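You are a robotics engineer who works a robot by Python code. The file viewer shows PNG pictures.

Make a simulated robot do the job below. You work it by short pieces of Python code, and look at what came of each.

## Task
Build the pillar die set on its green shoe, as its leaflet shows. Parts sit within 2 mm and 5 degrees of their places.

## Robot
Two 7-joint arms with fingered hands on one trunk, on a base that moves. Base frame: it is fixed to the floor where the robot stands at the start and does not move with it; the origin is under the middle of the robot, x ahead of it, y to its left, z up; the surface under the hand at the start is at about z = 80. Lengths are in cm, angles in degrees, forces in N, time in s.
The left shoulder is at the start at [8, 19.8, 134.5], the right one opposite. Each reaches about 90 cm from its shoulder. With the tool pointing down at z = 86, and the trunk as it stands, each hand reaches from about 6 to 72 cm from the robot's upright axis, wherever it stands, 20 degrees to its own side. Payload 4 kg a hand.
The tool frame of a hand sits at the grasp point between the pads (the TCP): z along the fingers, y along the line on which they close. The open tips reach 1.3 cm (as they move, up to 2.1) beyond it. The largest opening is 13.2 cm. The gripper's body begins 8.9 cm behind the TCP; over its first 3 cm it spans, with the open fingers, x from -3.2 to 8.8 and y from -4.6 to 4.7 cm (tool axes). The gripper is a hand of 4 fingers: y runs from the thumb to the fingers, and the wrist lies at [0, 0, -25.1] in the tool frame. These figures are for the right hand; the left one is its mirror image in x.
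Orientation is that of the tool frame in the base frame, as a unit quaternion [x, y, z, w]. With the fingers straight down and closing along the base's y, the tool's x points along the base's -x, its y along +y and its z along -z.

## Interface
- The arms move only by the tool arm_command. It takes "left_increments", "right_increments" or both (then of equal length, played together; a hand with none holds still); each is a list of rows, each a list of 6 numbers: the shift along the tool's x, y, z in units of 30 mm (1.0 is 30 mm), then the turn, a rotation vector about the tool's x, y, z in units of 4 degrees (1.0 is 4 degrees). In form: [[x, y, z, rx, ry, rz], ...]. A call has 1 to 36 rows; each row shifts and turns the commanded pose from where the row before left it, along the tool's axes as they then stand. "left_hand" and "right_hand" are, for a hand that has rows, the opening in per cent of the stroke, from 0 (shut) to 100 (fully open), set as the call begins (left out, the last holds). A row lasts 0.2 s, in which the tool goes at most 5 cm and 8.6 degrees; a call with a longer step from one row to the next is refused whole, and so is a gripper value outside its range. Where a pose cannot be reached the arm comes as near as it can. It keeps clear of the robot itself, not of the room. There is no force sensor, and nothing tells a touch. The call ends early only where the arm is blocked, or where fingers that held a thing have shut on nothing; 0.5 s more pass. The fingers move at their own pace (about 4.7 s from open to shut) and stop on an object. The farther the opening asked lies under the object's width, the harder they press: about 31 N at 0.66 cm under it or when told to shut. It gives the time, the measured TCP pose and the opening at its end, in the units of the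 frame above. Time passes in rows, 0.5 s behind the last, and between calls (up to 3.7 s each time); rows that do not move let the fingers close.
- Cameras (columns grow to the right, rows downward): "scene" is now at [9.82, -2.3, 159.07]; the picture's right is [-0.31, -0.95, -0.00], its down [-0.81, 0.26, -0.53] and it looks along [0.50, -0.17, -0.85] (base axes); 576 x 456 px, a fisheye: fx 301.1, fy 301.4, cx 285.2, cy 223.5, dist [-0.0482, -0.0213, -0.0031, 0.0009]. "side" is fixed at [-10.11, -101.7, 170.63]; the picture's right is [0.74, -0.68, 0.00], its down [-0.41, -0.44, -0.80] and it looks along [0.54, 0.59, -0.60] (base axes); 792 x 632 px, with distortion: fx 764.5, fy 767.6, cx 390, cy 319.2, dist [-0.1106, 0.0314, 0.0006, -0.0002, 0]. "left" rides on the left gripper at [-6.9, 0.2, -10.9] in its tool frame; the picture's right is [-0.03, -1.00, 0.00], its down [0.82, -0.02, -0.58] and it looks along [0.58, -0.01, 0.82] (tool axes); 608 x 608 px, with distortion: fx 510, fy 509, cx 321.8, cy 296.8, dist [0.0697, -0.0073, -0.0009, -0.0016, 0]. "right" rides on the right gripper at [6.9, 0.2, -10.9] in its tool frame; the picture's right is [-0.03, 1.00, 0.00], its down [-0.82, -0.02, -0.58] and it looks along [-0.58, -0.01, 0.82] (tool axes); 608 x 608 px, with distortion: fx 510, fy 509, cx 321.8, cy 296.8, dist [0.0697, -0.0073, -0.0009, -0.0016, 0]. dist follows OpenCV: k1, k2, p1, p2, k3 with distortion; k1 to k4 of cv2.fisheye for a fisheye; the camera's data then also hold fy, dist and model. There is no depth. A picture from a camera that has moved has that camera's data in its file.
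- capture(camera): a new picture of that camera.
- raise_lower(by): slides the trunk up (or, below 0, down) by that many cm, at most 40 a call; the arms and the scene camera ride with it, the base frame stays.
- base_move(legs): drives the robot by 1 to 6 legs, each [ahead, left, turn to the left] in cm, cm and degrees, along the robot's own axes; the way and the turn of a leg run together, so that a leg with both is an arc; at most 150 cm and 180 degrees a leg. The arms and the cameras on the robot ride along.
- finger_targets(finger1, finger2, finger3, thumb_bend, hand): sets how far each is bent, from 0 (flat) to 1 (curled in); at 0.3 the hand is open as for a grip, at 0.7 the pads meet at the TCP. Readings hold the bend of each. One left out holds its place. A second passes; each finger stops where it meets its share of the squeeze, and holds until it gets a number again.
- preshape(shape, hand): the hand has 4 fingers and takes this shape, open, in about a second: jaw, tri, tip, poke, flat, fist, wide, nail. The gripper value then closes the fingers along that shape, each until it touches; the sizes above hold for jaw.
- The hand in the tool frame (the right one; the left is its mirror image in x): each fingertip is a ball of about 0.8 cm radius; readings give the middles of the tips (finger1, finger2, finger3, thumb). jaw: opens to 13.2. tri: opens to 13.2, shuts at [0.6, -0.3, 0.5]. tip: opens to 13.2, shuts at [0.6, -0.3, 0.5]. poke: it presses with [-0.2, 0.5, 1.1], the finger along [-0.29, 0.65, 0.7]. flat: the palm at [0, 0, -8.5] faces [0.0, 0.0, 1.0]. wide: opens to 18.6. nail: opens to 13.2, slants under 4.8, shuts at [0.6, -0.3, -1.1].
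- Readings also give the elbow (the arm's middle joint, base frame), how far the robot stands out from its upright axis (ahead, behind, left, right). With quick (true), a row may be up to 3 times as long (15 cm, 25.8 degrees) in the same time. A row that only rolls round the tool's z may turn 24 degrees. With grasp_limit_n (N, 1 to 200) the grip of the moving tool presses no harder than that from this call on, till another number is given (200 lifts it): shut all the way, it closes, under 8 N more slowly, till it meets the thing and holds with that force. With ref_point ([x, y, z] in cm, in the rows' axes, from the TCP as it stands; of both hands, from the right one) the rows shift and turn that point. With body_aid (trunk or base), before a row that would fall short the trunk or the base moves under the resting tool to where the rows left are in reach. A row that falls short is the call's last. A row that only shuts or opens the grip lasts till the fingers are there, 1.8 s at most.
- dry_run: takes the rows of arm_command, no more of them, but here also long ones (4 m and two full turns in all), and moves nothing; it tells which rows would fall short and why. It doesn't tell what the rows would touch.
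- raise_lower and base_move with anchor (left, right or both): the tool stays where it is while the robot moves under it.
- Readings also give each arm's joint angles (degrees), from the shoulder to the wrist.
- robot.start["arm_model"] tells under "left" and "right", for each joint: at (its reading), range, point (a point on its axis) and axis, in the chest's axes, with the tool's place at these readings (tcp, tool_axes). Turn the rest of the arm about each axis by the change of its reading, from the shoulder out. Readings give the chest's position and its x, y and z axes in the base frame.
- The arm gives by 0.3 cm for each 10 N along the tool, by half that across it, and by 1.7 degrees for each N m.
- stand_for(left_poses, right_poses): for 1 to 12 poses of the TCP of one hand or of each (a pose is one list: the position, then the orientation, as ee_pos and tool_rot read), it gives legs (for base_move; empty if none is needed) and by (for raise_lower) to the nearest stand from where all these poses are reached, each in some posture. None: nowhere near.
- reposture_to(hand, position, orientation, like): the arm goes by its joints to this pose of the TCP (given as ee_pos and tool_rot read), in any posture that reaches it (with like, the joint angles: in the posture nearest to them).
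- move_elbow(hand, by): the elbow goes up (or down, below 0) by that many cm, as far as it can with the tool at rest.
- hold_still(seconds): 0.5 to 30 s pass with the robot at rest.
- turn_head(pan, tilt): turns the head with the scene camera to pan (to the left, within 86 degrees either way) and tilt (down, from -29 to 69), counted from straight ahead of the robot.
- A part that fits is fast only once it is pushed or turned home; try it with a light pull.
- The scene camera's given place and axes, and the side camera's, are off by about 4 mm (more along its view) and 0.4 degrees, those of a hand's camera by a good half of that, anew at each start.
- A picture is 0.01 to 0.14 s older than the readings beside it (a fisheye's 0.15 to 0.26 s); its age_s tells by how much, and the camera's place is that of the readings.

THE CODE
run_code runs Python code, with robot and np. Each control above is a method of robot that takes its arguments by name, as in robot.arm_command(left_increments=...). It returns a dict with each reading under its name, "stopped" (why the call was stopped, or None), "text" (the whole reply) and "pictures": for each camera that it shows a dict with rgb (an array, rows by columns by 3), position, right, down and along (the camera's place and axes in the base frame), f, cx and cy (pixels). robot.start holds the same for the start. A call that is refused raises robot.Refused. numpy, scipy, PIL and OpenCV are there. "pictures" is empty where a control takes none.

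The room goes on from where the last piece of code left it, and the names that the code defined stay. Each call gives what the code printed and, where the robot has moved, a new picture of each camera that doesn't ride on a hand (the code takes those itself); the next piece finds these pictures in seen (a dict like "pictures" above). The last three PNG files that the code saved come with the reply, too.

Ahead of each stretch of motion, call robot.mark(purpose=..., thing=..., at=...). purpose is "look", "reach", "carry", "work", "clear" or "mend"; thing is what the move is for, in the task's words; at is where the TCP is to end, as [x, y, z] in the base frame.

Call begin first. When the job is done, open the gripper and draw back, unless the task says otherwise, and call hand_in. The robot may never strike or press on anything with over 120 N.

Request:
begin()

```text
The code runs in /workdir/runs/start0.
time_s: 0.0
left_ee_pos: [38.75, 2.15, 100.69]
left_tool_rot: [0.0, 1.0, 0.0, 0.0]
left_finger_gap: 13.17
left_shape: jaw
left_bend: [0.3, 0.3, 0.3, 0.3]
left_fingertips: [[-1.82, 7.4, 0.5], [1.71, 7.41, 0.5], [1.85, -7.38, 0.52], [-1.74, -7.41, 0.49]]
left_joint angles: [-29.9, -35.3, 94.5, 57.8, 109.6, 159.8, -130.5]
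left_elbow: [13.85, 16.4, 115.4]
right_ee_pos: [37.43, -39.55, 100.78]
right_tool_rot: [-0.001, 1.0, 0.0, 0.001]
right_finger_gap: 13.21
right_shape: jaw
right_bend: [0.3, 0.3, 0.3, 0.3]
right_fingertips: [[1.77, 7.38, 0.53], [-1.79, 7.43, 0.41], [-1.83, -7.41, 0.54], [1.8, -7.41, 0.5]]
right_joint angles: [34.1, -34.6, 92.3, 60.4, 105.9, 163.9, -18.2]
right_elbow: [13.39, -23.16, 114.91]
trunk travel left (down, up): [-75.4, 8.6]
robot x, y, heading: [0.07, 0.2, -0.3]
stands out: [48.3, 27.5, 32.3, 47.8]
chest position: [0.15, -0.12, 134.46]
chest axes: [[1.0, 0.0, -0.0013], [0.0, 1.0, 0.0007], [0.0013, -0.0007, 1.0]]
head pan, tilt: [-18.2, 57.9]
at 0 s; pictures: scene, side
```

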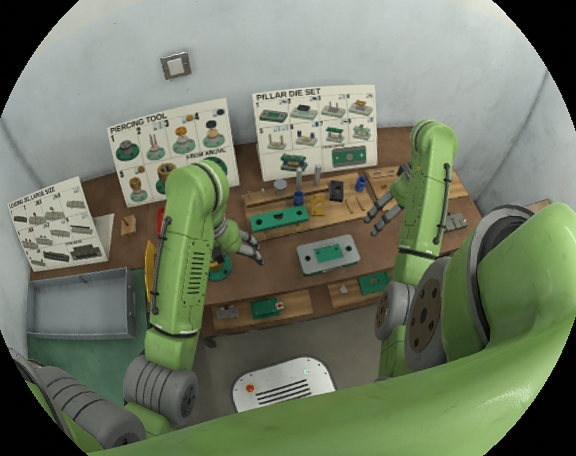

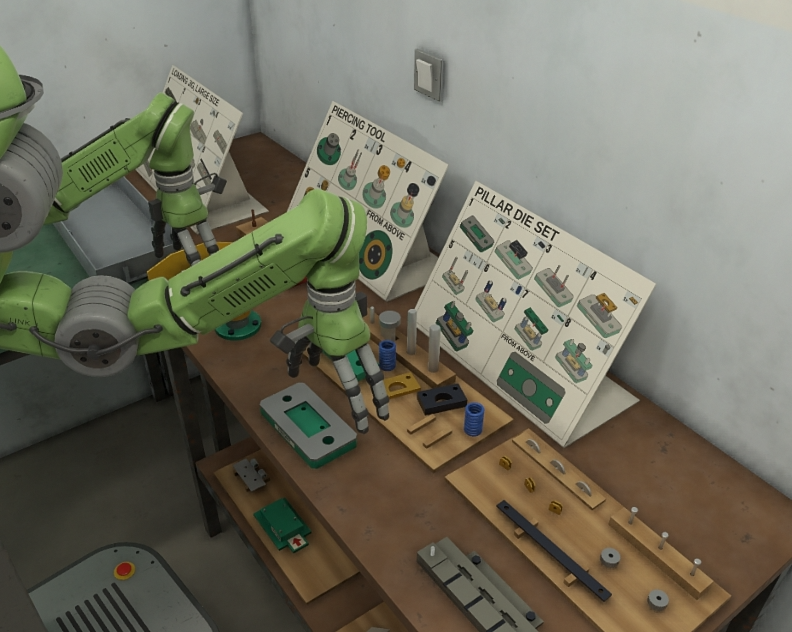

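```python
from PIL import Image
import cv2, os
print(robot.start.keys())
for k,v in robot.start.items():
    if k not in('pictures','text'): print(k,v)
P={}
for c in ['scene','side','left','right']:
    r=robot.capture(camera=c)
    P[c]=r['pictures'][c]
    print(c,{k:v for k,v in P[c].items() if k!='rgb'})
def crop(p,box,s,name):
    im=Image.fromarray(p['rgb']).crop(box); im=im.resize((int(im.width*s),int(im.height*s)),Image.LANCZOS); im.save(name)
crop(P['side'],(410,170,670,450),4,'a.png')
Image.fromarray(P['left']['rgb']).save('b.png')
Image.fromarray(P['right']['rgb']).save('c.png')
```

```text
dict_keys(['stopped', 'text', 'time_s', 'left_ee_pos', 'left_tool_rot', 'left_finger_gap', 'left_shape', 'left_bend', 'left_fingertips', 'left_joint angles', 'left_elbow', 'right_ee_pos', 'right_tool_rot', 'right_finger_gap', 'right_shape', 'right_bend', 'right_fingertips', 'right_joint angles', 'right_elbow', 'trunk travel left (down, up)', 'robot x, y, heading', 'stands out', 'chest position', 'chest axes', 'head pan, tilt', 'pictures', 'arm_model'])
stopped None
time_s 0.0
left_ee_pos [38.75, 2.15, 100.69]
left_tool_rot [0.0, 1.0, 0.0, 0.0]
left_finger_gap 13.17
left_shape jaw
left_bend [0.3, 0.3, 0.3, 0.3]
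left_fingertips [[-1.82, 7.4, 0.5], [1.71, 7.41, 0.5], [1.85, -7.38, 0.52], [-1.74, -7.41, 0.49]]
left_joint angles [-29.9, -35.3, 94.5, 57.8, 109.6, 159.8, -130.5]
left_elbow [13.85, 16.4, 115.4]
right_ee_pos [37.43, -39.55, 100.78]
right_tool_rot [-0.001, 1.0, 0.0, 0.001]
right_finger_gap 13.21
right_shape jaw
right_bend [0.3, 0.3, 0.3, 0.3]
right_fingertips [[1.77, 7.38, 0.53], [-1.79, 7.43, 0.41], [-1.83, -7.41, 0.54], [1.8, -7.41, 0.5]]
right_joint angles [34.1, -34.6, 92.3, 60.4, 105.9, 163.9, -18.2]
right_elbow [13.39, -23.16, 114.91]
trunk travel left (down, up) [-75.4, 8.6]
robot x, y, heading [0.07, 0.2, -0.3]
stands out [48.3, 27.5, 32.3, 47.8]
chest position [0.15, -0.12, 134.46]
chest axes [[1.0, 0.0, -0.0013], [0.0, 1.0, 0.0007], [0.0013, -0.0007, 1.0]]
head pan, tilt [-18.2, 57.9]
arm_model {'left': {'at': [-29.9, -35.33, 94.53, 57.78, 109.6, 159.79, -130.49], 'range': [[-107.0, 107.0], [-66.0, 124.0], [-26.0, 95.0], [2.0, 147.0], [-164.0, 164.0], [-164.0, 164.0], [-172.0, 172.0]], 'point': [[7.81, 19.86, 10.01], [7.83, 19.85, 0.01], [-0.57, 24.68, -13.71], [13.54, 16.57, -19.19], [22.5, 11.42, -17.95], [38.51, 2.21, -8.51], [38.52, 2.2, -15.51]], 'axis': [[-0.0013, 0.0007, 1.0], [-0.4985, -0.8669, 0.0], [-0.4985, -0.8669, 0.0], [-0.4985, -0.8669, 0.0], [-0.772, 0.4439, -0.455], [-0.5631, 0.6589, 0.4988], [-0.0016, 0.0007, 1.0]], 'slides': [False, False, False, False, False, False, False], 'tcp': [38.55, 2.19, -33.65], 'tool_axes': [[-1.0, -0.0001, -0.0016], [-0.0001, 1.0, -0.0007], [0.0016, -0.0007, -1.0]]}, 'right': {'at': [34.09, -34.62, 92.28, 60.44, 105.85, 163.87, -18.24], 'range': [[-107.0, 107.0], [-66.0, 124.0], [-26.0, 95.0], [2.0, 147.0], [-164.0, 164.0], [-164.0, 164.0], [-172.0, 172.0]], 'point': [[7.81, -19.65, 10.04], [7.83, -19.65, 0.04], [-0.06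, -14.32, -13.8], [13.3, -23.35, -19.71], [21.84, -29.13, -18.28], [36.98, -39.38, -8.48], [37.0, -39.39, -15.48]], 'axis': [[0.0013, -0.0007, -1.0], [-0.5604, -0.8282, -0.0001], [-0.5604, -0.8282, -0.0001], [-0.5604, -0.8282, -0.0001], [0.73, -0.494, 0.4723], [0.8235, -0.2716, -0.498], [0.0023, -0.0008, -1.0]], 'slides': [False, False, False, False, False, False, False], 'tcp': [37.04, -39.4, -33.61], 'tool_axes': [[-1.0, 0.0002, -0.0023], [0.0002, 1.0, -0.0008], [0.0023, -0.0008, -1.0]]}}
scene {'position': array([  9.82,  -2.3 , 159.07]), 'right': array([-3.120e-01, -9.501e-01, -3.000e-04]), 'down': array([-0.8053,  0.2646, -0.5306]), 'along': array([ 0.5042, -0.1653, -0.8476]), 'f': 301.1, 'cx': 285.2, 'cy': 223.5, 'fy': 301.4, 'dist': array([-0.0482, -0.0213, -0.0031,  0.0009]), 'model': 'fisheye', 'age_s': 0.204}
side {'position': array([ -10.11, -101.7 ,  170.63]), 'right': array([ 0.7353, -0.6777,  0.    ]), 'down': array([-0.4057, -0.4402, -0.801 ]), 'along': array([ 0.5429,  0.589 , -0.5986]), 'f': 764.5, 'cx': 390.0, 'cy': 319.2, 'fy': 767.6, 'dist': array([-0.1106,  0.0314,  0.0006, -0.0002,  0.    ]), 'model': 'radial', 'age_s': 0.126}
left {'position': array([ 45.82,   2.34, 111.63]), 'right': array([ 2.540e-02, -9.997e-01,  1.000e-04]), 'down': array([-0.8162, -0.0207,  0.5774]), 'along': array([-0.5772, -0.0147, -0.8165]), 'f': 510.0, 'cx': 321.8, 'cy': 296.8, 'fy': 509.0, 'dist': array([ 0.0697, -0.0073, -0.0009, -0.0016,  0.    ]), 'model': 'radial', 'age_s': 0.093}
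right {'position': array([ 30.39, -39.32, 111.65]), 'right': array([0.0248, 0.9997, 0.0018]), 'down': array([ 0.8166, -0.0213,  0.5768]), 'along': array([ 0.5766, -0.0128, -0.8169]), 'f': 510.0, 'cx': 321.8, 'cy': 296.8, 'fy': 509.0, 'dist': array([ 0.0697, -0.0073, -0.0009, -0.0016,  0.    ]), 'model': 'radial', 'age_s': 0.096}
at 0 s; pictures: a.png, b.png, c.png
```

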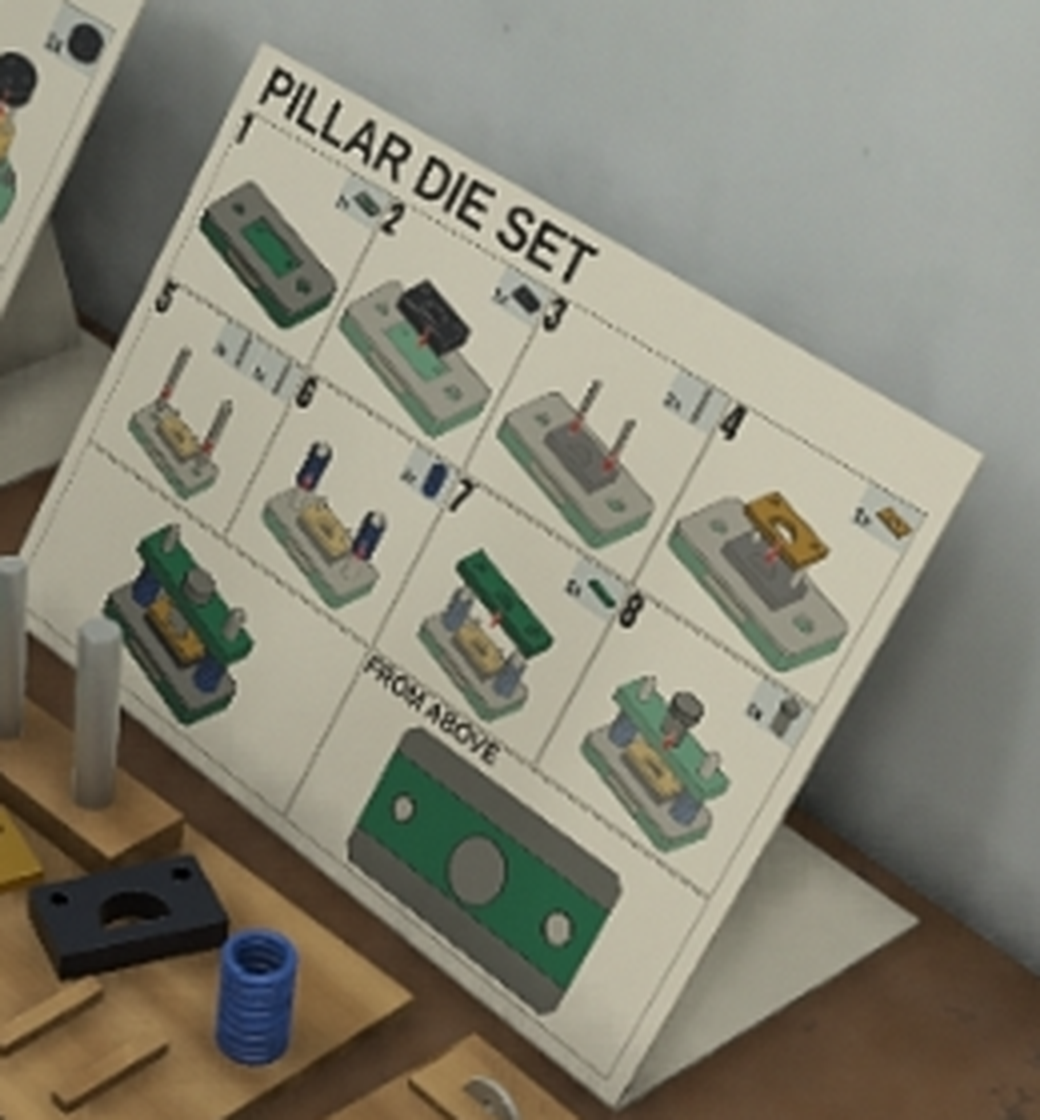

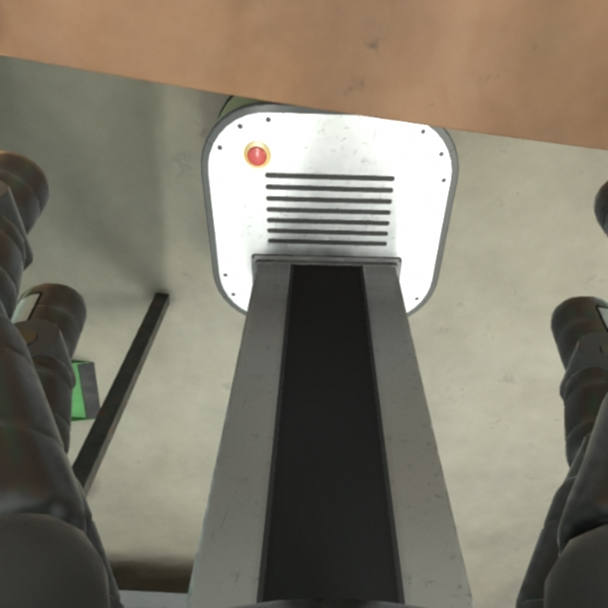

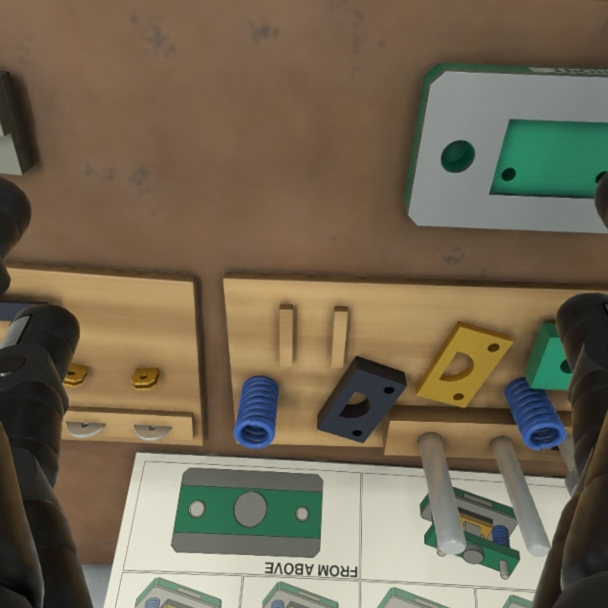

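```python
crop(P['scene'],(235,80,395,190),7,'a.png')
crop(P['scene'],(235,155,395,290),7,'b.png')
crop(P['side'],(250,280,520,480),4.5,'c.png')
```

```text
at 0 s; pictures: a.png, b.png, c.png
```

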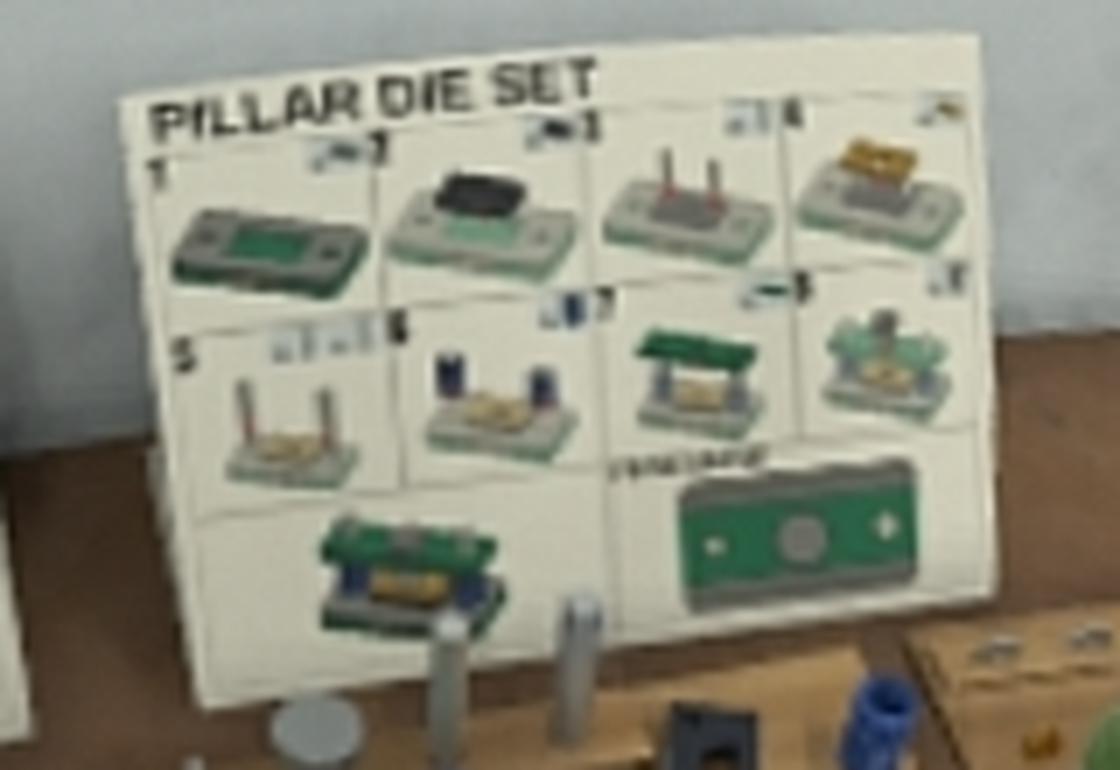

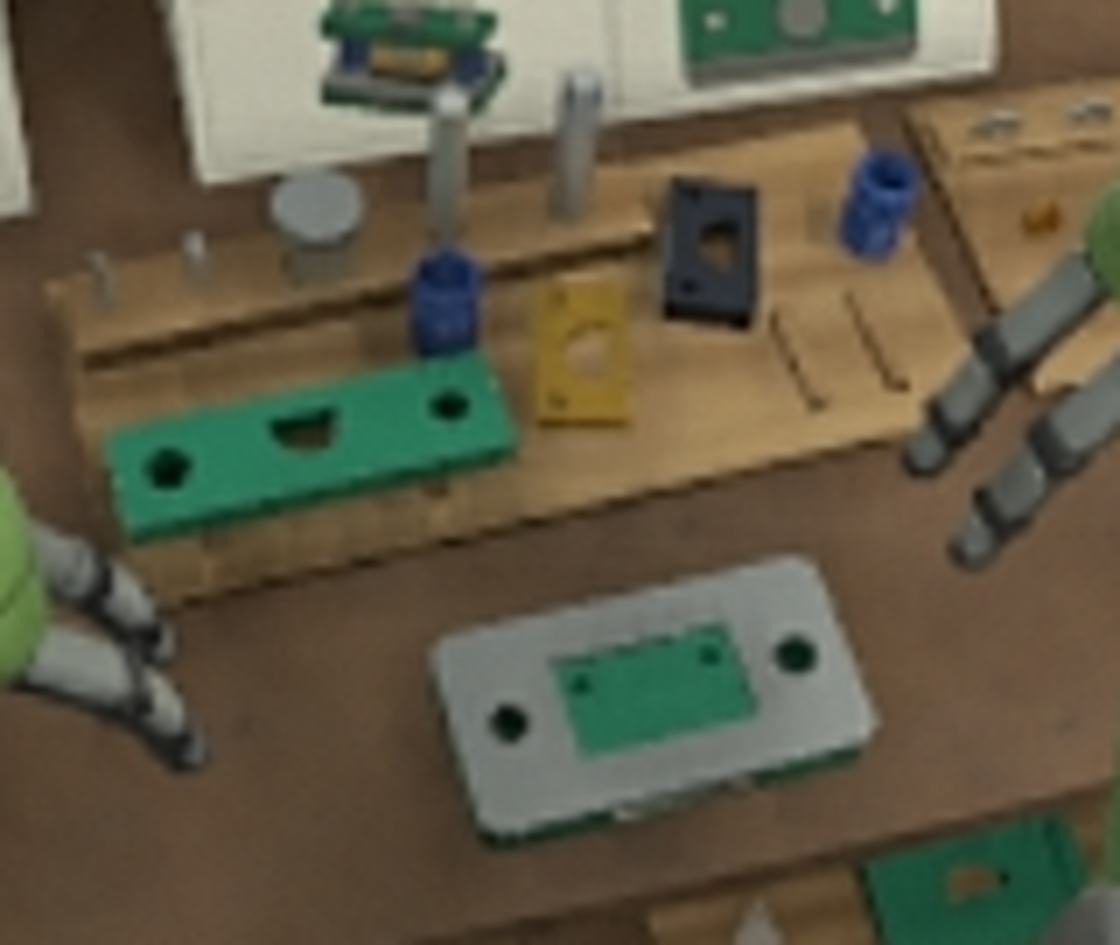

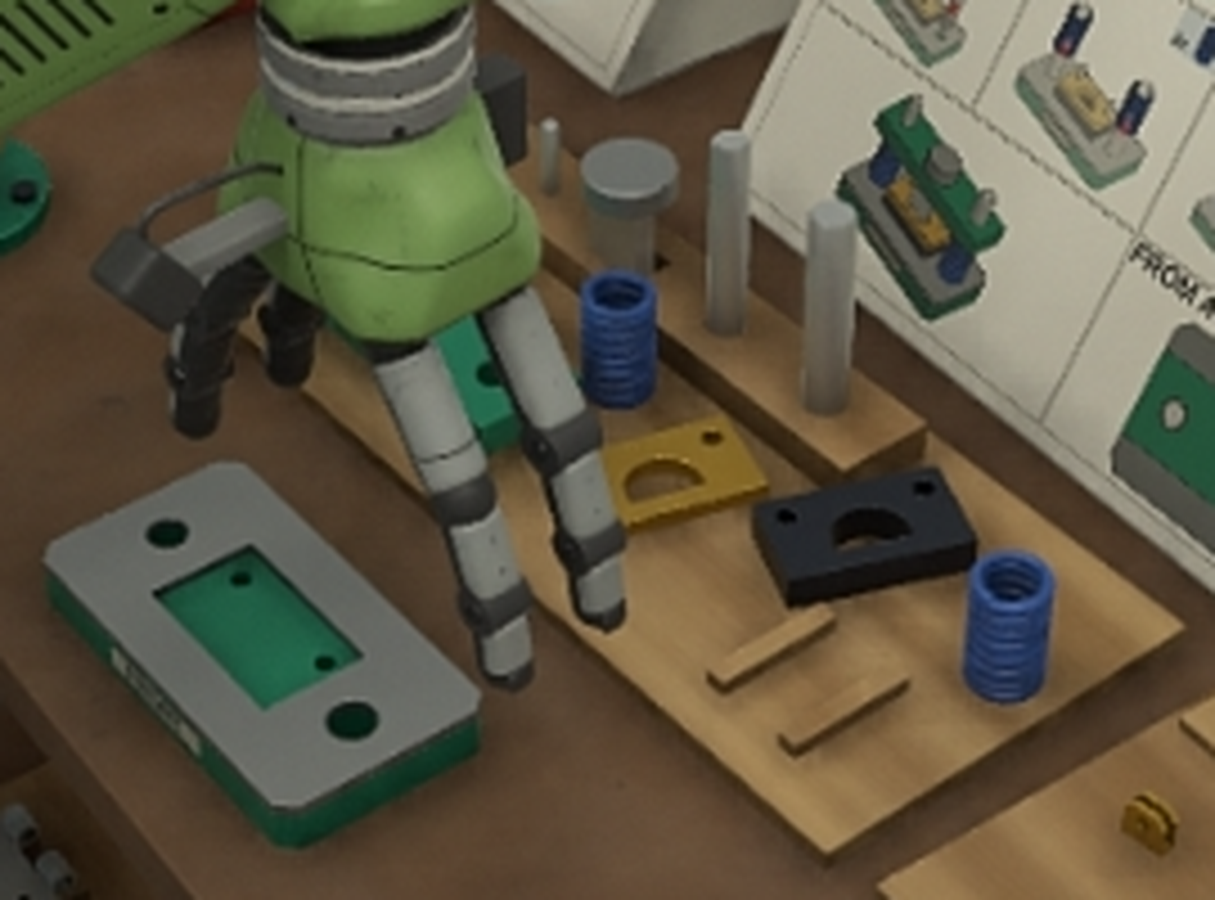

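```python
from scipy.spatial.transform import Rotation as Rot, Slerp
from scipy.optimize import least_squares
from PIL import ImageDraw
np.set_printoptions(precision=3,suppress=True,linewidth=160)
def Kof(p): return np.array([[p['f'],0,p['cx']],[0,p.get('fy',p['f']),p['cy']],[0,0,1.]])
def Rof(p):
    M=np.array([p['right'],p['down'],p['along']]).T
    u,s,vt=np.linalg.svd(M); return u@vt
def proj(p,X):
    X=np.atleast_2d(np.array(X,float)); Xc=(X-p['position'])@Rof(p)
    x=Xc[:,0]/Xc[:,2]; y=Xc[:,1]/Xc[:,2]; d=p['dist']
    if p['model']=='fisheye':
        r=np.hypot(x,y)+1e-12; th=np.arctan(r); t=th*(1+d[0]*th**2+d[1]*th**4+d[2]*th**6+d[3]*th**8); xd=x*t/r; yd=y*t/r
    else:
        r2=x*x+y*y; k=1+d[0]*r2+d[1]*r2**2+d[4]*r2**3
        xd=x*k+2*d[2]*x*y+d[3]*(r2+2*x*x); yd=y*k+d[2]*(r2+2*y*y)+2*d[3]*x*y
    return np.c_[xd*p['f']+p['cx'],yd*p['fy']+p['cy']]
def rays(p,uv):
    uv=np.atleast_2d(np.array(uv,float)).reshape(-1,1,2)
    if p['model']=='fisheye': n=cv2.fisheye.undistortPoints(uv,Kof(p),np.array(p['dist'],float))
    else: n=cv2.undistortPoints(uv,Kof(p),np.array(p['dist'],float))
    n=n.reshape(-1,2); d=np.c_[n,np.ones(len(n))]@Rof(p).T
    return d/np.linalg.norm(d,axis=1)[:,None]
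def onz(p,uv,z):
    d=rays(p,uv); t=(z-p['position'][2])/d[:,2]; return p['position']+d*t[:,None]
def tri(obs):
    A=np.zeros((3,3));b=np.zeros(3)
    for p,uv in obs:
        d=rays(p,uv)[0]; M=np.eye(3)-np.outer(d,d); A+=M; b+=M@p['position']
    X=np.linalg.solve(A,b)
    return X,[float(np.linalg.norm(proj(p,X)[0]-uv).round(2)) for p,uv in obs]
def shot(cam,n=4):
    ps=[robot.capture(camera=cam) for i in range(n)]
    p=dict(ps[-1]['pictures'][cam]); p['rgb']=np.mean([q['pictures'][cam]['rgb'].astype(float) for q in ps],0).round().astype(np.uint8)
    p['read']={k:v for k,v in ps[-1].items() if k not in('pictures',)}
    return p
def zoom(p,box,s,name,step=10,pts=None,lines=None):
    x0,y0,x1,y1=box
    im=Image.fromarray(p['rgb']).crop(box); im=im.resize((int(im.width*s),int(im.height*s)),Image.BICUBIC)
    d=ImageDraw.Draw(im)
    T=lambda u,v:((u-x0+.5)*s,(v-y0+.5)*s)
    if step:
        for u in range((x0//step+1)*step,x1,step):
            a=T(u,0)[0]; d.line([a,0,a,8],fill=(255,255,0)); d.text((a-8,9),str(u),fill=(255,255,0))
        for v in range((y0//step+1)*step,y1,step):
            a=T(0,v)[1]; d.line([0,a,8,a],fill=(255,255,0)); d.text((10,a-5),str(v),fill=(255,255,0))
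    if pts is not None:
        for u,v in pts:
            a,b=T(u,v); d.ellipse([a-1,b-1,a+1,b+1],fill=(255,0,0))
    if lines is not None:
        for L in lines: d.line([T(u,v) for u,v in L],fill=(255,0,255))
    im.save(name)
P0={c:shot(c,8) for c in ['scene','side','right']}
print(P0['right']['read'])
zoom(P0['right'],(390,50,608,250),5,'a.png')
zoom(P0['right'],(220,290,608,570),3,'b.png',20)
zoom(P0['scene'],(240,160,375,280),8,'c.png')
```

```text
{'stopped': None, 'text': 'taken', 'taken': ''}
at 0 s; pictures: a.png, b.png, c.png
```

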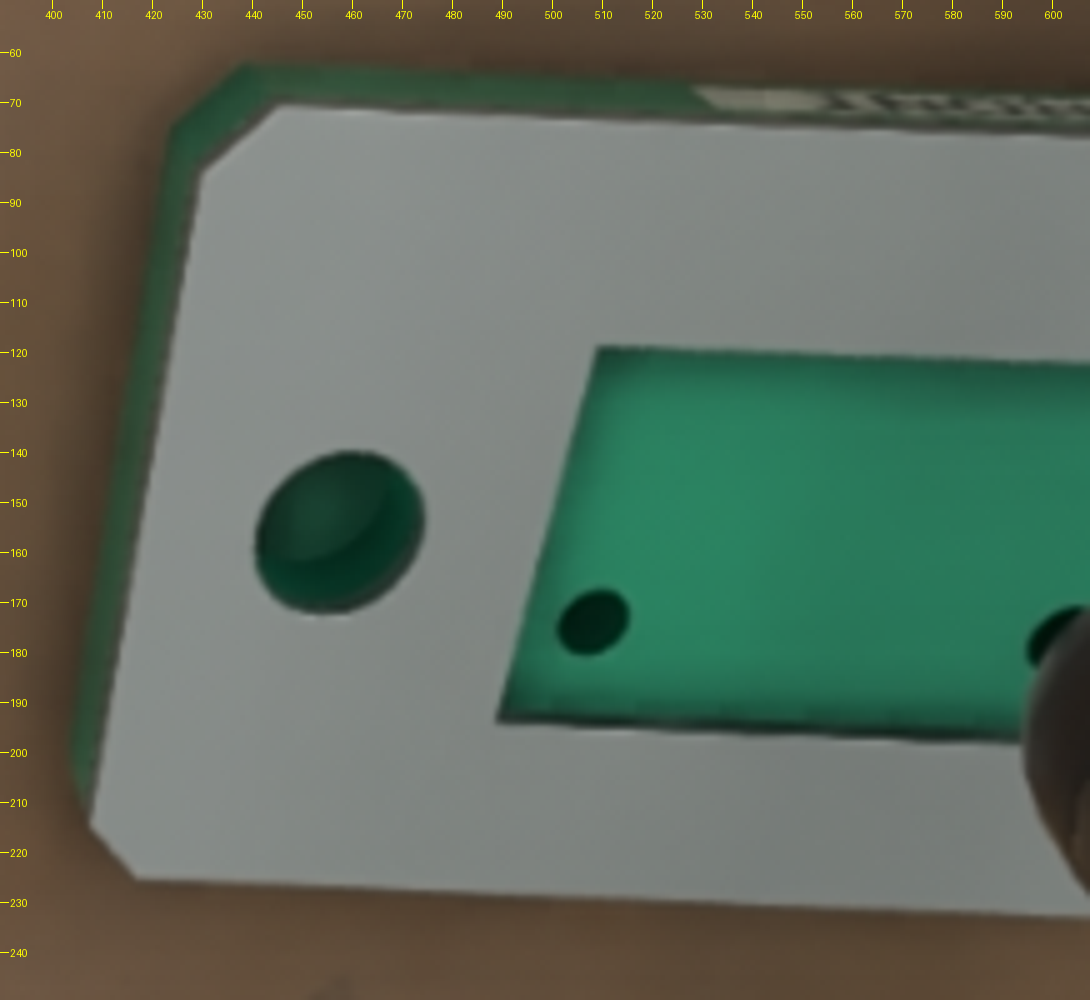

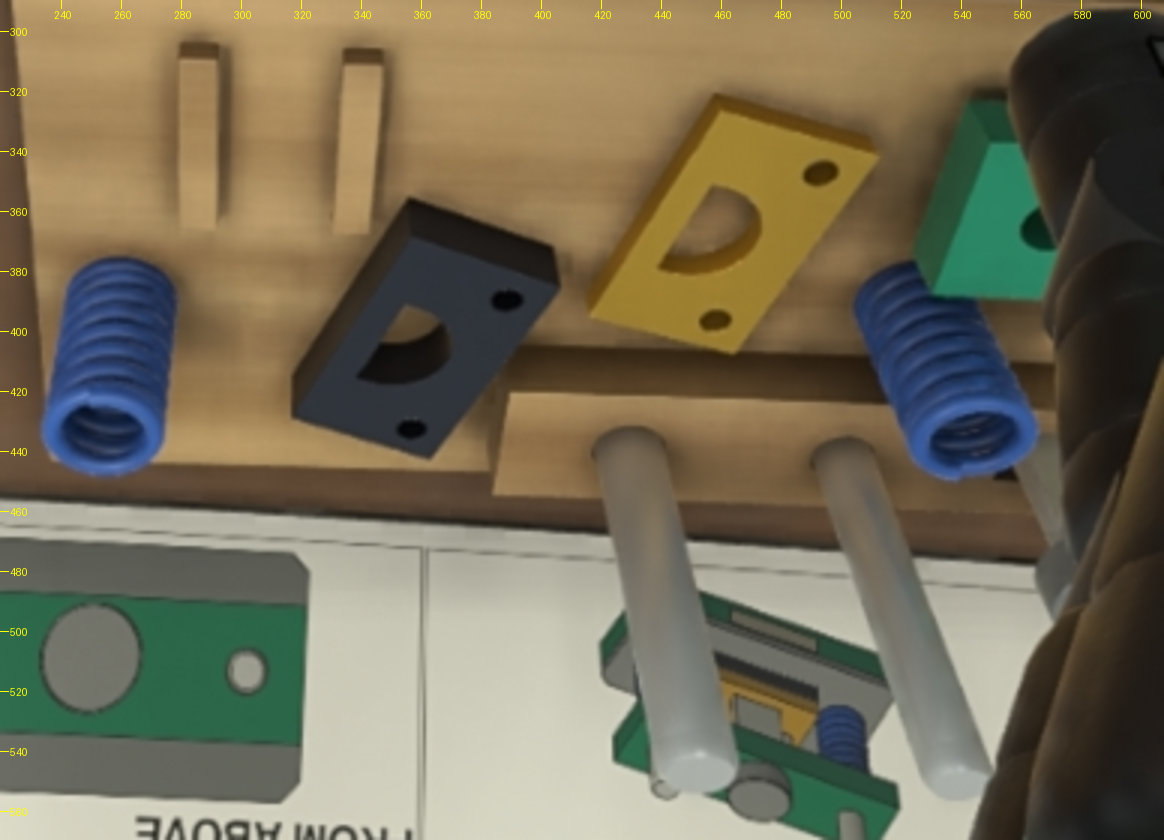

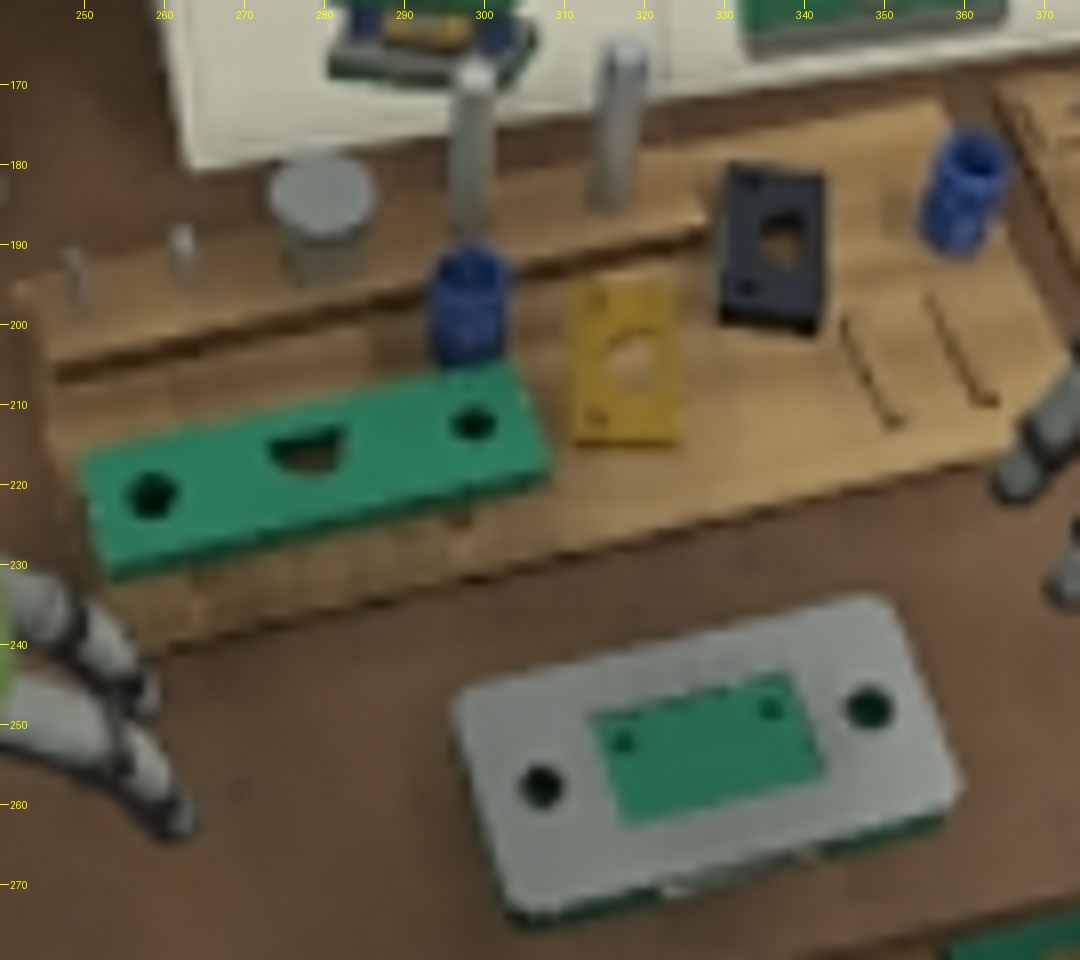

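```python
zoom(P0['side'],(250,370,370,480),9,'a.png')
zoom(P0['side'],(360,295,500,445),7,'b.png')
```

```text
at 0 s; pictures: a.png, b.png
```

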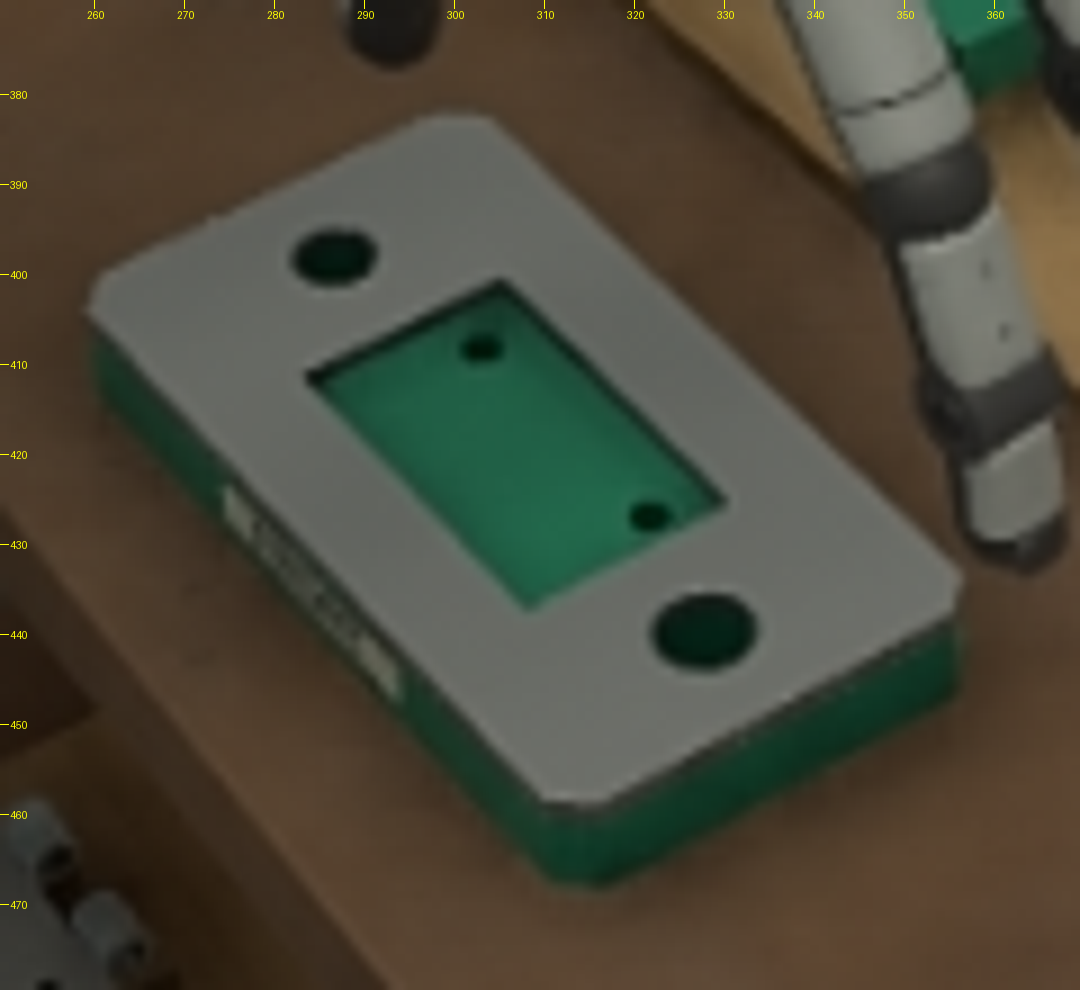

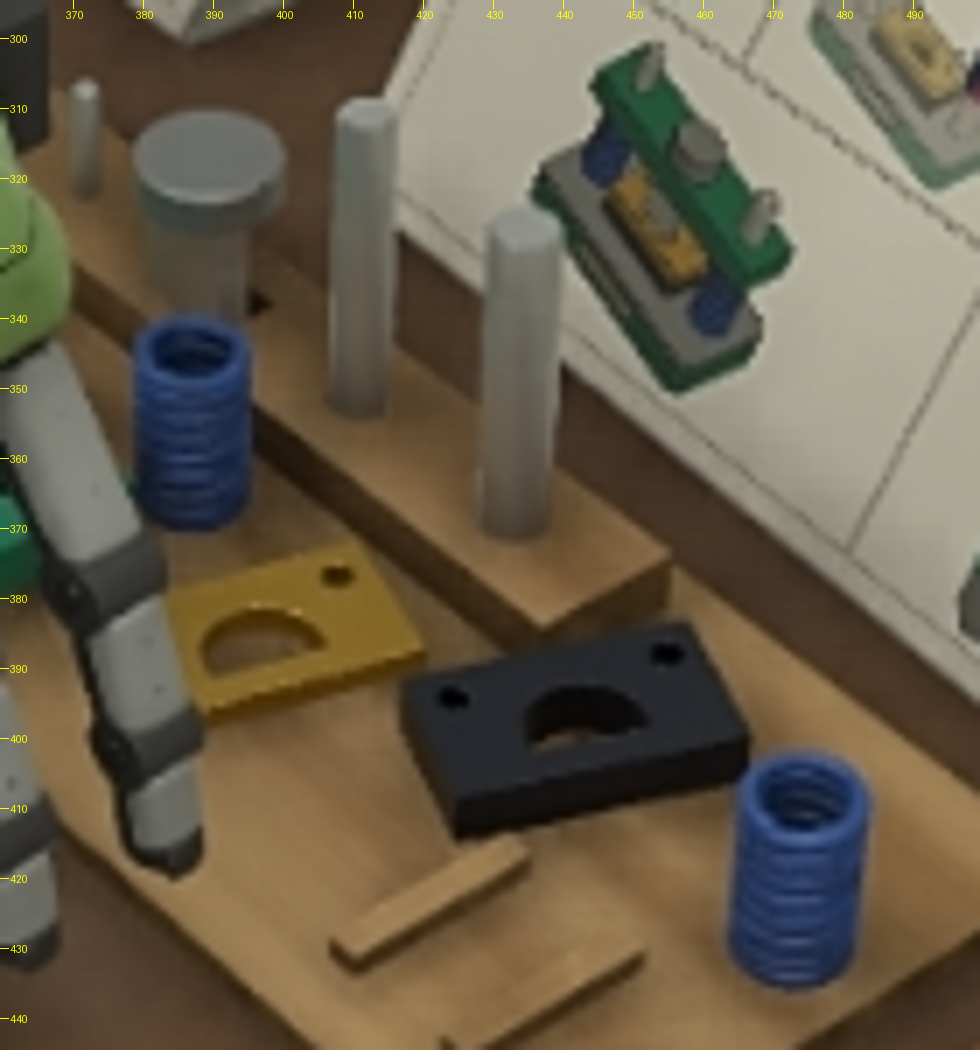

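```python
def Z(x0,y0,s): return lambda a,b:np.array([x0+a/s-.5,y0+b/s-.5])
ra=Z(390,50,5); rb=Z(220,290,3); sc=Z(240,160,8); sa=Z(250,370,9); sb=Z(360,295,7)
F0={
'holeR':dict(right=ra(340,532),scene=sc(870,707),side=sa(704,631)),
'holeL':dict(scene=sc(541,786),side=sa(334,257)),
'dhR':dict(right=ra(593,622),scene=sc(771,709),side=sa(650,517)),
'dhL':dict(scene=sc(624,742),side=sa(482,349)),
'pkNR':dict(right=ra(597,346),scene=sc(826,773),side=sa(528,611)),
'pkFR':dict(right=ra(496,722),scene=sc(789,672),side=sa(729,502)),
'pkFL':dict(scene=sc(588,715),side=sa(503,277)),
'pkNL':dict(scene=sc(626,825),side=sa(303,376)),
'dieH1':dict(right=rb(507,300),scene=sc(747,287),side=sb(453,698)),
'dieH2':dict(right=rb(412,429),scene=sc(752,181),side=sb(668,654)),
'dieC1':dict(right=rb(411,236),side=sb(456,797)),
'dieC2':dict(right=rb(560,286),side=sb(402,682)),
'dieC3':dict(right=rb(430,460),side=sb(688,621)),
'dieC4':dict(right=rb(291,415),side=sb(749,733)),
'yH2':dict(right=rb(715,320),scene=sc(598,300),side=sb(337,575)),
'yH1':dict(right=rb(820,173),scene=sc(596,418)),
'yC4':dict(right=rb(588,314),side=sb(425,650)),
'yC3':dict(right=rb(735,354),side=sb(357,544)),
'pilBig':dict(right=rb(699,768),scene=sc(627,55),side=sb(524,229)),
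'pilSm':dict(right=rb(958,781),scene=sc(475,73),side=sb(366,113)),
'spr1':dict(right=rb(104,433),scene=sc(974,160),side=sb(805,795)),
'spr2':dict(right=rb(973,437),scene=sc(470,270),side=sb(192,349)),
'punch':dict(scene=sc(321,194),side=sb(209,156)),
'dow2':dict(scene=sc(182,234),side=sb(86,87)),
'rackC':dict(right=rb(511,393),side=sb(541,627)),
'rackC2':dict(right=rb(493,494),side=sb(671,552)),
}
X0={}
for k,o in F0.items():
    X,e=tri([(P0[c],uv) for c,uv in o.items()]); X0[k]=X; print(k,X,dict(zip(o,e)))
def adj(p,d):
    q=dict(p); R=Rot.from_rotvec(np.radians(d[3:6])).as_matrix()@Rof(p)
    q['position']=p['position']+d[:3]; q['right'],q['down'],q['along']=R.T; return q
keys=list(F0); cams=['right','scene','side']
def res(v):
    r=[]; Q={}
    for i,c in enumerate(cams):
        d=v[6*i:6*i+6]; Q[c]=adj(P0[c],d); s=0.55 if c=='right' else 1
        r+=list(d[:3]/(0.3*s))+list(d[3:]/(0.3*s))
    for j,k in enumerate(keys):
        X=v[18+3*j:21+3*j]
        for c,uv in F0[k].items(): r+=list((proj(Q[c],X)[0]-uv)/0.3)
    return np.array(r)
s=least_squares(res,np.r_[np.zeros(18),np.concatenate([X0[k] for k in keys])])
print(s.x[:18].reshape(3,6),np.sqrt(np.mean(s.fun**2)))
for j,k in enumerate(keys): X0[k]=s.x[18+3*j:21+3*j]; print(k,X0[k])
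Q0={c:adj(P0[c],s.x[6*i:6*i+6]) for i,c in enumerate(cams)}
```

```text
holeR [ 41.123 -31.796  82.751] {'right': 2.2, 'scene': 1.54, 'side': 2.35}
holeL [ 42.188 -19.453  82.59 ] {'scene': 1.31, 'side': 2.19}
dhR [ 42.501 -28.495  82.221] {'right': 1.72, 'scene': 1.42, 'side': 2.25}
dhL [ 43.009 -22.96   82.18 ] {'scene': 1.42, 'side': 2.44}
pkNR [ 39.193 -29.234  82.67 ] {'right': 2.64, 'scene': 1.73, 'side': 2.5}
pkFR [ 43.511 -29.565  82.686] {'right': 1.21, 'scene': 1.32, 'side': 2.2}
pkFL [ 44.262 -22.015  82.573] {'scene': 1.41, 'side': 2.4}
pkNL [ 39.785 -21.743  82.659] {'scene': 1.3, 'side': 2.22}
dieH1 [ 59.827 -34.789  82.982] {'right': 1.24, 'scene': 1.55, 'side': 2.43}
dieH2 [ 64.856 -37.217  82.973] {'right': 1.11, 'scene': 1.53, 'side': 2.52}
dieC1 [ 57.149 -37.328  82.966] {'right': 2.35, 'side': 1.07}
dieC2 [ 59.149 -33.425  82.817] {'right': 2.42, 'side': 1.09}
dieC3 [ 65.78  -36.71   82.974] {'right': 2.51, 'side': 1.19}
dieC4 [ 63.817 -40.578  83.007] {'right': 1.81, 'side': 0.87}
yH2 [ 61.445 -29.033  82.303] {'right': 1.63, 'scene': 1.69, 'side': 2.42}
yH1 [ 56.537 -26.99   82.191] {'right': 3.58, 'scene': 0.88}
yC4 [ 60.885 -32.467  82.167] {'right': 2.27, 'side': 1.04}
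yC3 [ 62.498 -28.351  82.134] {'right': 2.92, 'side': 1.29}
pilBig [ 65.517 -31.054  92.176] {'right': 0.53, 'scene': 1.06, 'side': 2.1}
pilSm [ 66.042 -25.108  92.271] {'right': 0.91, 'scene': 1.69, 'side': 2.61}
spr1 [ 60.888 -45.1    86.218] {'right': 0.96, 'scene': 1.49, 'side': 2.6}
spr2 [ 61.591 -23.523  86.213] {'right': 1.9, 'scene': 1.85, 'side': 2.42}
punch [ 66.205 -19.056  87.465] {'scene': 1.17, 'side': 1.97}
dow2 [ 66.738 -13.597  86.524] {'scene': 1.18, 'side': 1.94}
rackC [ 62.765 -34.582  83.205] {'right': 2.6, 'side': 1.19}
rackC2 [ 67.055 -34.881  83.241] {'right': 1.89, 'side': 0.88}
[[ 0.023 -0.006 -0.007 -0.028 -0.003  0.04 ]
 [-0.09  -0.019 -0.033  0.201  0.193 -0.17 ]
 [ 0.013  0.039  0.057  0.    -0.151 -0.013]] 0.48018228328251494
holeR [ 41.089 -31.707  82.684]
holeL [ 42.132 -19.342  82.59 ]
dhR [ 42.486 -28.413  82.164]
dhL [ 42.937 -22.847  82.167]
pkNR [ 39.128 -29.155  82.606]
pkFR [ 43.505 -29.506  82.654]
pkFL [ 44.191 -21.907  82.562]
pkNL [ 39.729 -21.625  82.655]
dieH1 [ 59.747 -34.739  82.971]
dieH2 [ 64.775 -37.16   82.963]
dieC1 [ 57.334 -37.294  83.035]
dieC2 [ 59.388 -33.359  82.836]
dieC3 [ 66.084 -36.628  82.972]
dieC4 [ 64.046 -40.535  83.023]
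yH2 [ 61.373 -28.965  82.245]
yH1 [ 56.295 -26.941  82.08 ]
yC4 [ 61.148 -32.387  82.16 ]
yC3 [ 62.867 -28.194  82.065]
pilBig [ 65.41  -31.082  92.265]
pilSm [ 65.923 -25.126  92.27 ]
spr1 [ 60.756 -45.066  86.26 ]
spr2 [ 61.505 -23.483  86.132]
punch [ 66.143 -19.018  87.493]
dow2 [ 66.679 -13.56   86.556]
rackC [ 63.056 -34.495  83.202]
rackC2 [ 67.373 -34.791  83.191]
at 0 s; pictures: none, as the robot has not moved
```

```python
S=Q0['scene'];Rr=Q0['right'];Sd=Q0['side']
print('plate corner',tri([(Rr,rb(930,295)),(S,sc(514,361))]))
print('plate corner2',tri([(Rr,rb(984,143)),(S,sc(552,470))]))
print('plate holes',onz(S,[sc(151,495),sc(473,424),sc(80,457),sc(108,570)],84))
print('dow1',onz(S,[sc(75,257)],86.55))
print('batten',onz(Rr,[rb(343,65),rb(384,65),rb(333,232),rb(370,234)],82.0))
print('board corner',tri([(Rr,np.array([223.5,278])),(Sd,np.array([250+826/4.5-.5,280+853/4.5-.5]))]))
s7=Z(235,80,7); s4=Z(410,170,4)
print('leaf TL',tri([(S,s7(118,97)),(Sd,s4(262,42))]))
print('leaf TR',tri([(S,s7(980,33)),(Sd,s4(984,455))]))
print('leaf BR',tri([(S,s7(997,595)),(Sd,s4(617,1108))]))
print('leaf BL',onz(S,[s7(202,710)],80.3))
def Rt(psi): return Rot.from_euler('z',psi,degrees=True).as_matrix()@np.diag([-1.,1,-1])
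def qt(psi): return list(Rot.from_matrix(Rt(psi)).as_quat())
poses=[([61.7,-37,83.2],64),([41.6,-25.5,84],-5),([67,-9.4,86],45),([67,-13.5,86],-45),([65.5,-31,91],0),([67.5,-25,96],0),([60.8,-45,85],0),([41,-31.7,100],0),([56,-14,84],85),([41.6,-25.5,97],-95),([66,-19,95],0)]
print(robot.stand_for(right_poses=[p+qt(a) for p,a in poses])['text'])
for p,a in poses: print(p,a,robot.stand_for(right_poses=[p+qt(a)])['text'])
```

```text
plate corner (array([ 58.689, -24.344,  83.946]), [0.67, 0.16])
plate corner2 (array([ 53.779, -24.044,  83.783]), [1.95, 0.46])
plate holes [[ 57.157  -9.495  84.   ]
 [ 56.36  -21.83   84.   ]
 [ 59.624  -7.41   84.   ]
 [ 54.558  -7.135  84.   ]]
dow1 [[66.868 -9.344 86.55 ]]
batten [[ 52.641 -38.949  82.   ]
 [ 52.666 -37.957  82.   ]
 [ 58.119 -39.268  82.   ]
 [ 58.215 -38.298  82.   ]]
board corner (array([ 49.957, -46.689,  81.379]), [0.27, 0.13])
leaf TL (array([ 89.338, -17.426, 106.713]), [0.04, 0.08])
leaf TR (array([ 84.096, -59.189, 106.851]), [0.21, 0.52])
leaf BR (array([ 69.256, -57.454,  80.932]), [0.14, 0.31])
leaf BL [[ 74.677 -15.802  80.3  ]]
legs: [[7.5, 0.0, 0.0], [0.0, 0.0, 30.0]]
by: 0.0
[61.7, -37, 83.2] 64 legs: [[7.5, 0.0, 0.0]]
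by: -10.0
[41.6, -25.5, 84] -5 legs: []
by: 0.0
[67, -9.4, 86] 45 legs: [[7.5, 7.5, 0.0]]
by: -20.0
[67, -13.5, 86] -45 legs: [[7.5, 0.0, 0.0]]
by: -20.0
[65.5, -31, 91] 0 legs: [[7.5, 0.0, 0.0]]
by: -10.0
[67.5, -25, 96] 0 legs: [[7.5, 0.0, 0.0], [0.0, 0.0, 15.0]]
by: 0.0
[60.8, -45, 85] 0 legs: [[7.5, -7.5, 0.0]]
by: -10.0
[41, -31.7, 100] 0 legs: []
by: 0.0
[56, -14, 84] 85 legs: []
by: -10.0
[41.6, -25.5, 97] -95 legs: []
by: 0.0
[66, -19, 95] 0 legs: [[7.5, 0.0, 0.0]]
by: -10.0
at 0 s; pictures: scene, side
```

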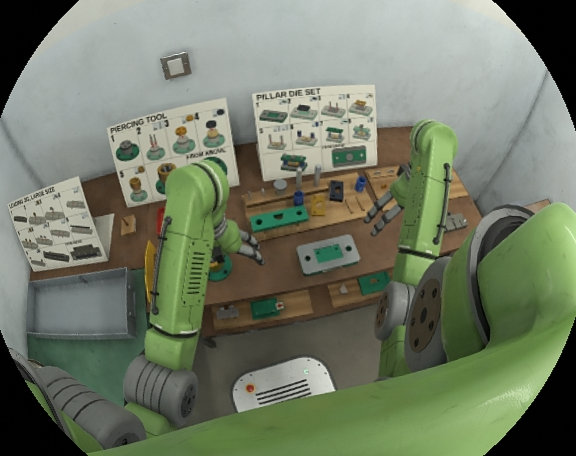

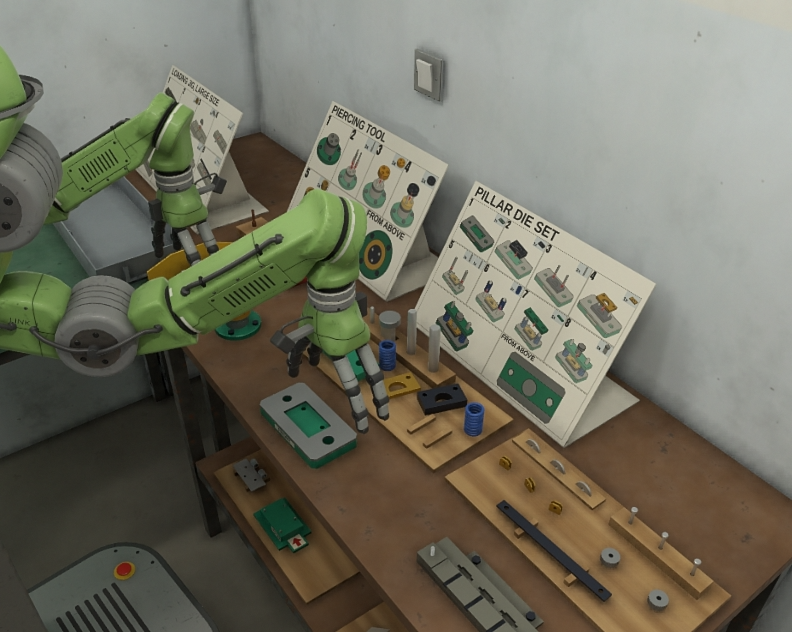

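```python
AM=robot.start['arm_model']['right']
q0=np.array(AM['at']); rng=np.array(AM['range']); pts_=np.array(AM['point']); axs=np.array(AM['axis']); axs/=np.linalg.norm(axs,axis=1)[:,None]
def rod(a,t):
    K=np.array([[0,-a[2],a[1]],[a[2],0,-a[0]],[-a[1],a[0],0]]); return np.eye(3)+np.sin(t)*K+(1-np.cos(t))*K@K
def fk(q,full=False):
    R=np.eye(3);t=np.zeros(3);J=[]
    for i in range(7):
        J.append(R@pts_[i]+t)
        Ri=rod(axs[i],np.radians(q[i]-q0[i])); t=t+R@(pts_[i]-Ri@pts_[i]); R=R@Ri
    o=R@np.array(AM['tcp'])+t, R@np.array(AM['tool_axes']).T
    return o+(np.array(J),) if full else o
def ik(p,R,chest,qs=None):
    qs=q0 if qs is None else qs
    def f(q):
        a,b=fk(q); return np.r_[a+chest-p,30*Rot.from_matrix(b@R.T).as_rotvec(),0.0005*(q-qs)]
    s=least_squares(f,np.clip(qs,rng[:,0]+.1,rng[:,1]-.1),bounds=(rng[:,0],rng[:,1]))
    return s.x,np.linalg.norm(s.fun[:6])
for dx,dz in [(0,0),(0,-10),(5,0),(8,0),(10,0),(8,-5),(8,-10),(12,-5)]:
    out=[ik(np.array(p),Rt(a),np.array([.15+dx,-.12,134.46+dz])) for p,a in poses]
    print(dx,dz,np.round([o[1] for o in out],1))
    if (dx,dz) in[(8,0),(8,-5),(12,-5)]:
        for o in out: print('   ',o[0].round())
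print(onz(P['left'],[[330,108],[240,110]],25),onz(P['left'],[[0,57],[607,151]],80.2))
zoom(P0['side'],(130,150,330,360),5,'a.png')
zoom(P0['scene'],(130,190,290,340),6,'b.png')
```

```text
0 0 [0. 0. 0. 0. 0. 0. 0. 0. 0. 0. 0.]
0 -10 [0.  0.  0.  0.  0.  0.  0.  6.3 0.  4.4 0. ]
5 0 [0. 0. 0. 0. 0. 0. 0. 0. 0. 0. 0.]
8 0 [0. 0. 0. 0. 0. 0. 0. 0. 0. 0. 0.]
    [ 21.   9.  45.  38. 143. 112. -31.]
    [ 13. -45.  58.  87. 136. 125.  38.]
    [-12.  19.  38.  38. 141. 116.  18.]
    [ -7.  18.  35.  44. 140. 119. 102.]
    [ 13.  14.  45.  45. 133. 130.  30.]
    [  6.  18.  46.  46. 125. 141.  29.]
    [ 29.  17.  38.  38. 142. 115.  23.]
    [ 25. -56.  93.  81. 106. 164. -10.]
    [ -8. -16.  61.  53. 139. 120. -28.]
    [ 13. -52.  80.  91. 106. 164.  98.]
    [ -1.  13.  48.  49. 124. 142.  35.]
10 0 [0. 0. 0. 0. 0. 0. 0. 0. 0. 0. 0.]
8 -5 [0.  0.  0.  0.  0.  0.  0.  3.3 0.  1.  0. ]
    [ 21.   6.  52.  40. 138. 123. -37.]
    [ 13. -44.  60.  94. 125. 141.  27.]
    [-12.  17.  44.  40. 135. 127.  11.]
    [ -7.  18.  38.  49. 132. 132.  94.]
    [ 13.  15.  49.  46. 124. 142.  21.]
    [  6.  20.  50.  46. 114. 155.  18.]
    [ 29.  15.  44.  41. 136. 126.  16.]
    [ 25. -61.  95.  88. 106. 164. -10.]
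    [ -8. -18.  67.  54. 133. 131. -34.]
    [ 13. -63.  95.  87. 106. 164.  98.]
    [ -1.  15.  51.  51. 111. 158.  22.]
8 -10 [0.  0.  0.  0.  0.  0.  0.  6.7 0.  4.5 0. ]
12 -5 [0.  0.  0.  0.  0.  0.  0.  3.3 0.  2.1 0. ]
    [ 22.  -5.  60.  45. 136. 126. -41.]
    [ 15. -52.  58. 102. 126. 140.  26.]
    [-12.   5.  52.  47. 132. 132.   9.]
    [ -8.   7.  43.  58. 127. 139.  89.]
    [ 14.   3.  57.  53. 119. 149.  15.]
    [  6.   8.  60.  50. 106. 164.   9.]
    [ 32.   5.  51.  47. 133. 130.  11.]
    [ 30. -66.  95.  93. 106. 164. -14.]
    [ -9. -29.  72.  62. 132. 132. -34.]
    [ 15. -66.  88.  98. 106. 164.  96.]
    [ -1.   2.  63.  53. 106. 164.  17.]
[[22.479  0.381 25.   ]
 [21.726 15.091 25.   ]] [[ 39.307  19.842  80.2  ]
 [ 35.043 -15.516  80.2  ]]
at 0 s; pictures: a.png, b.png
```

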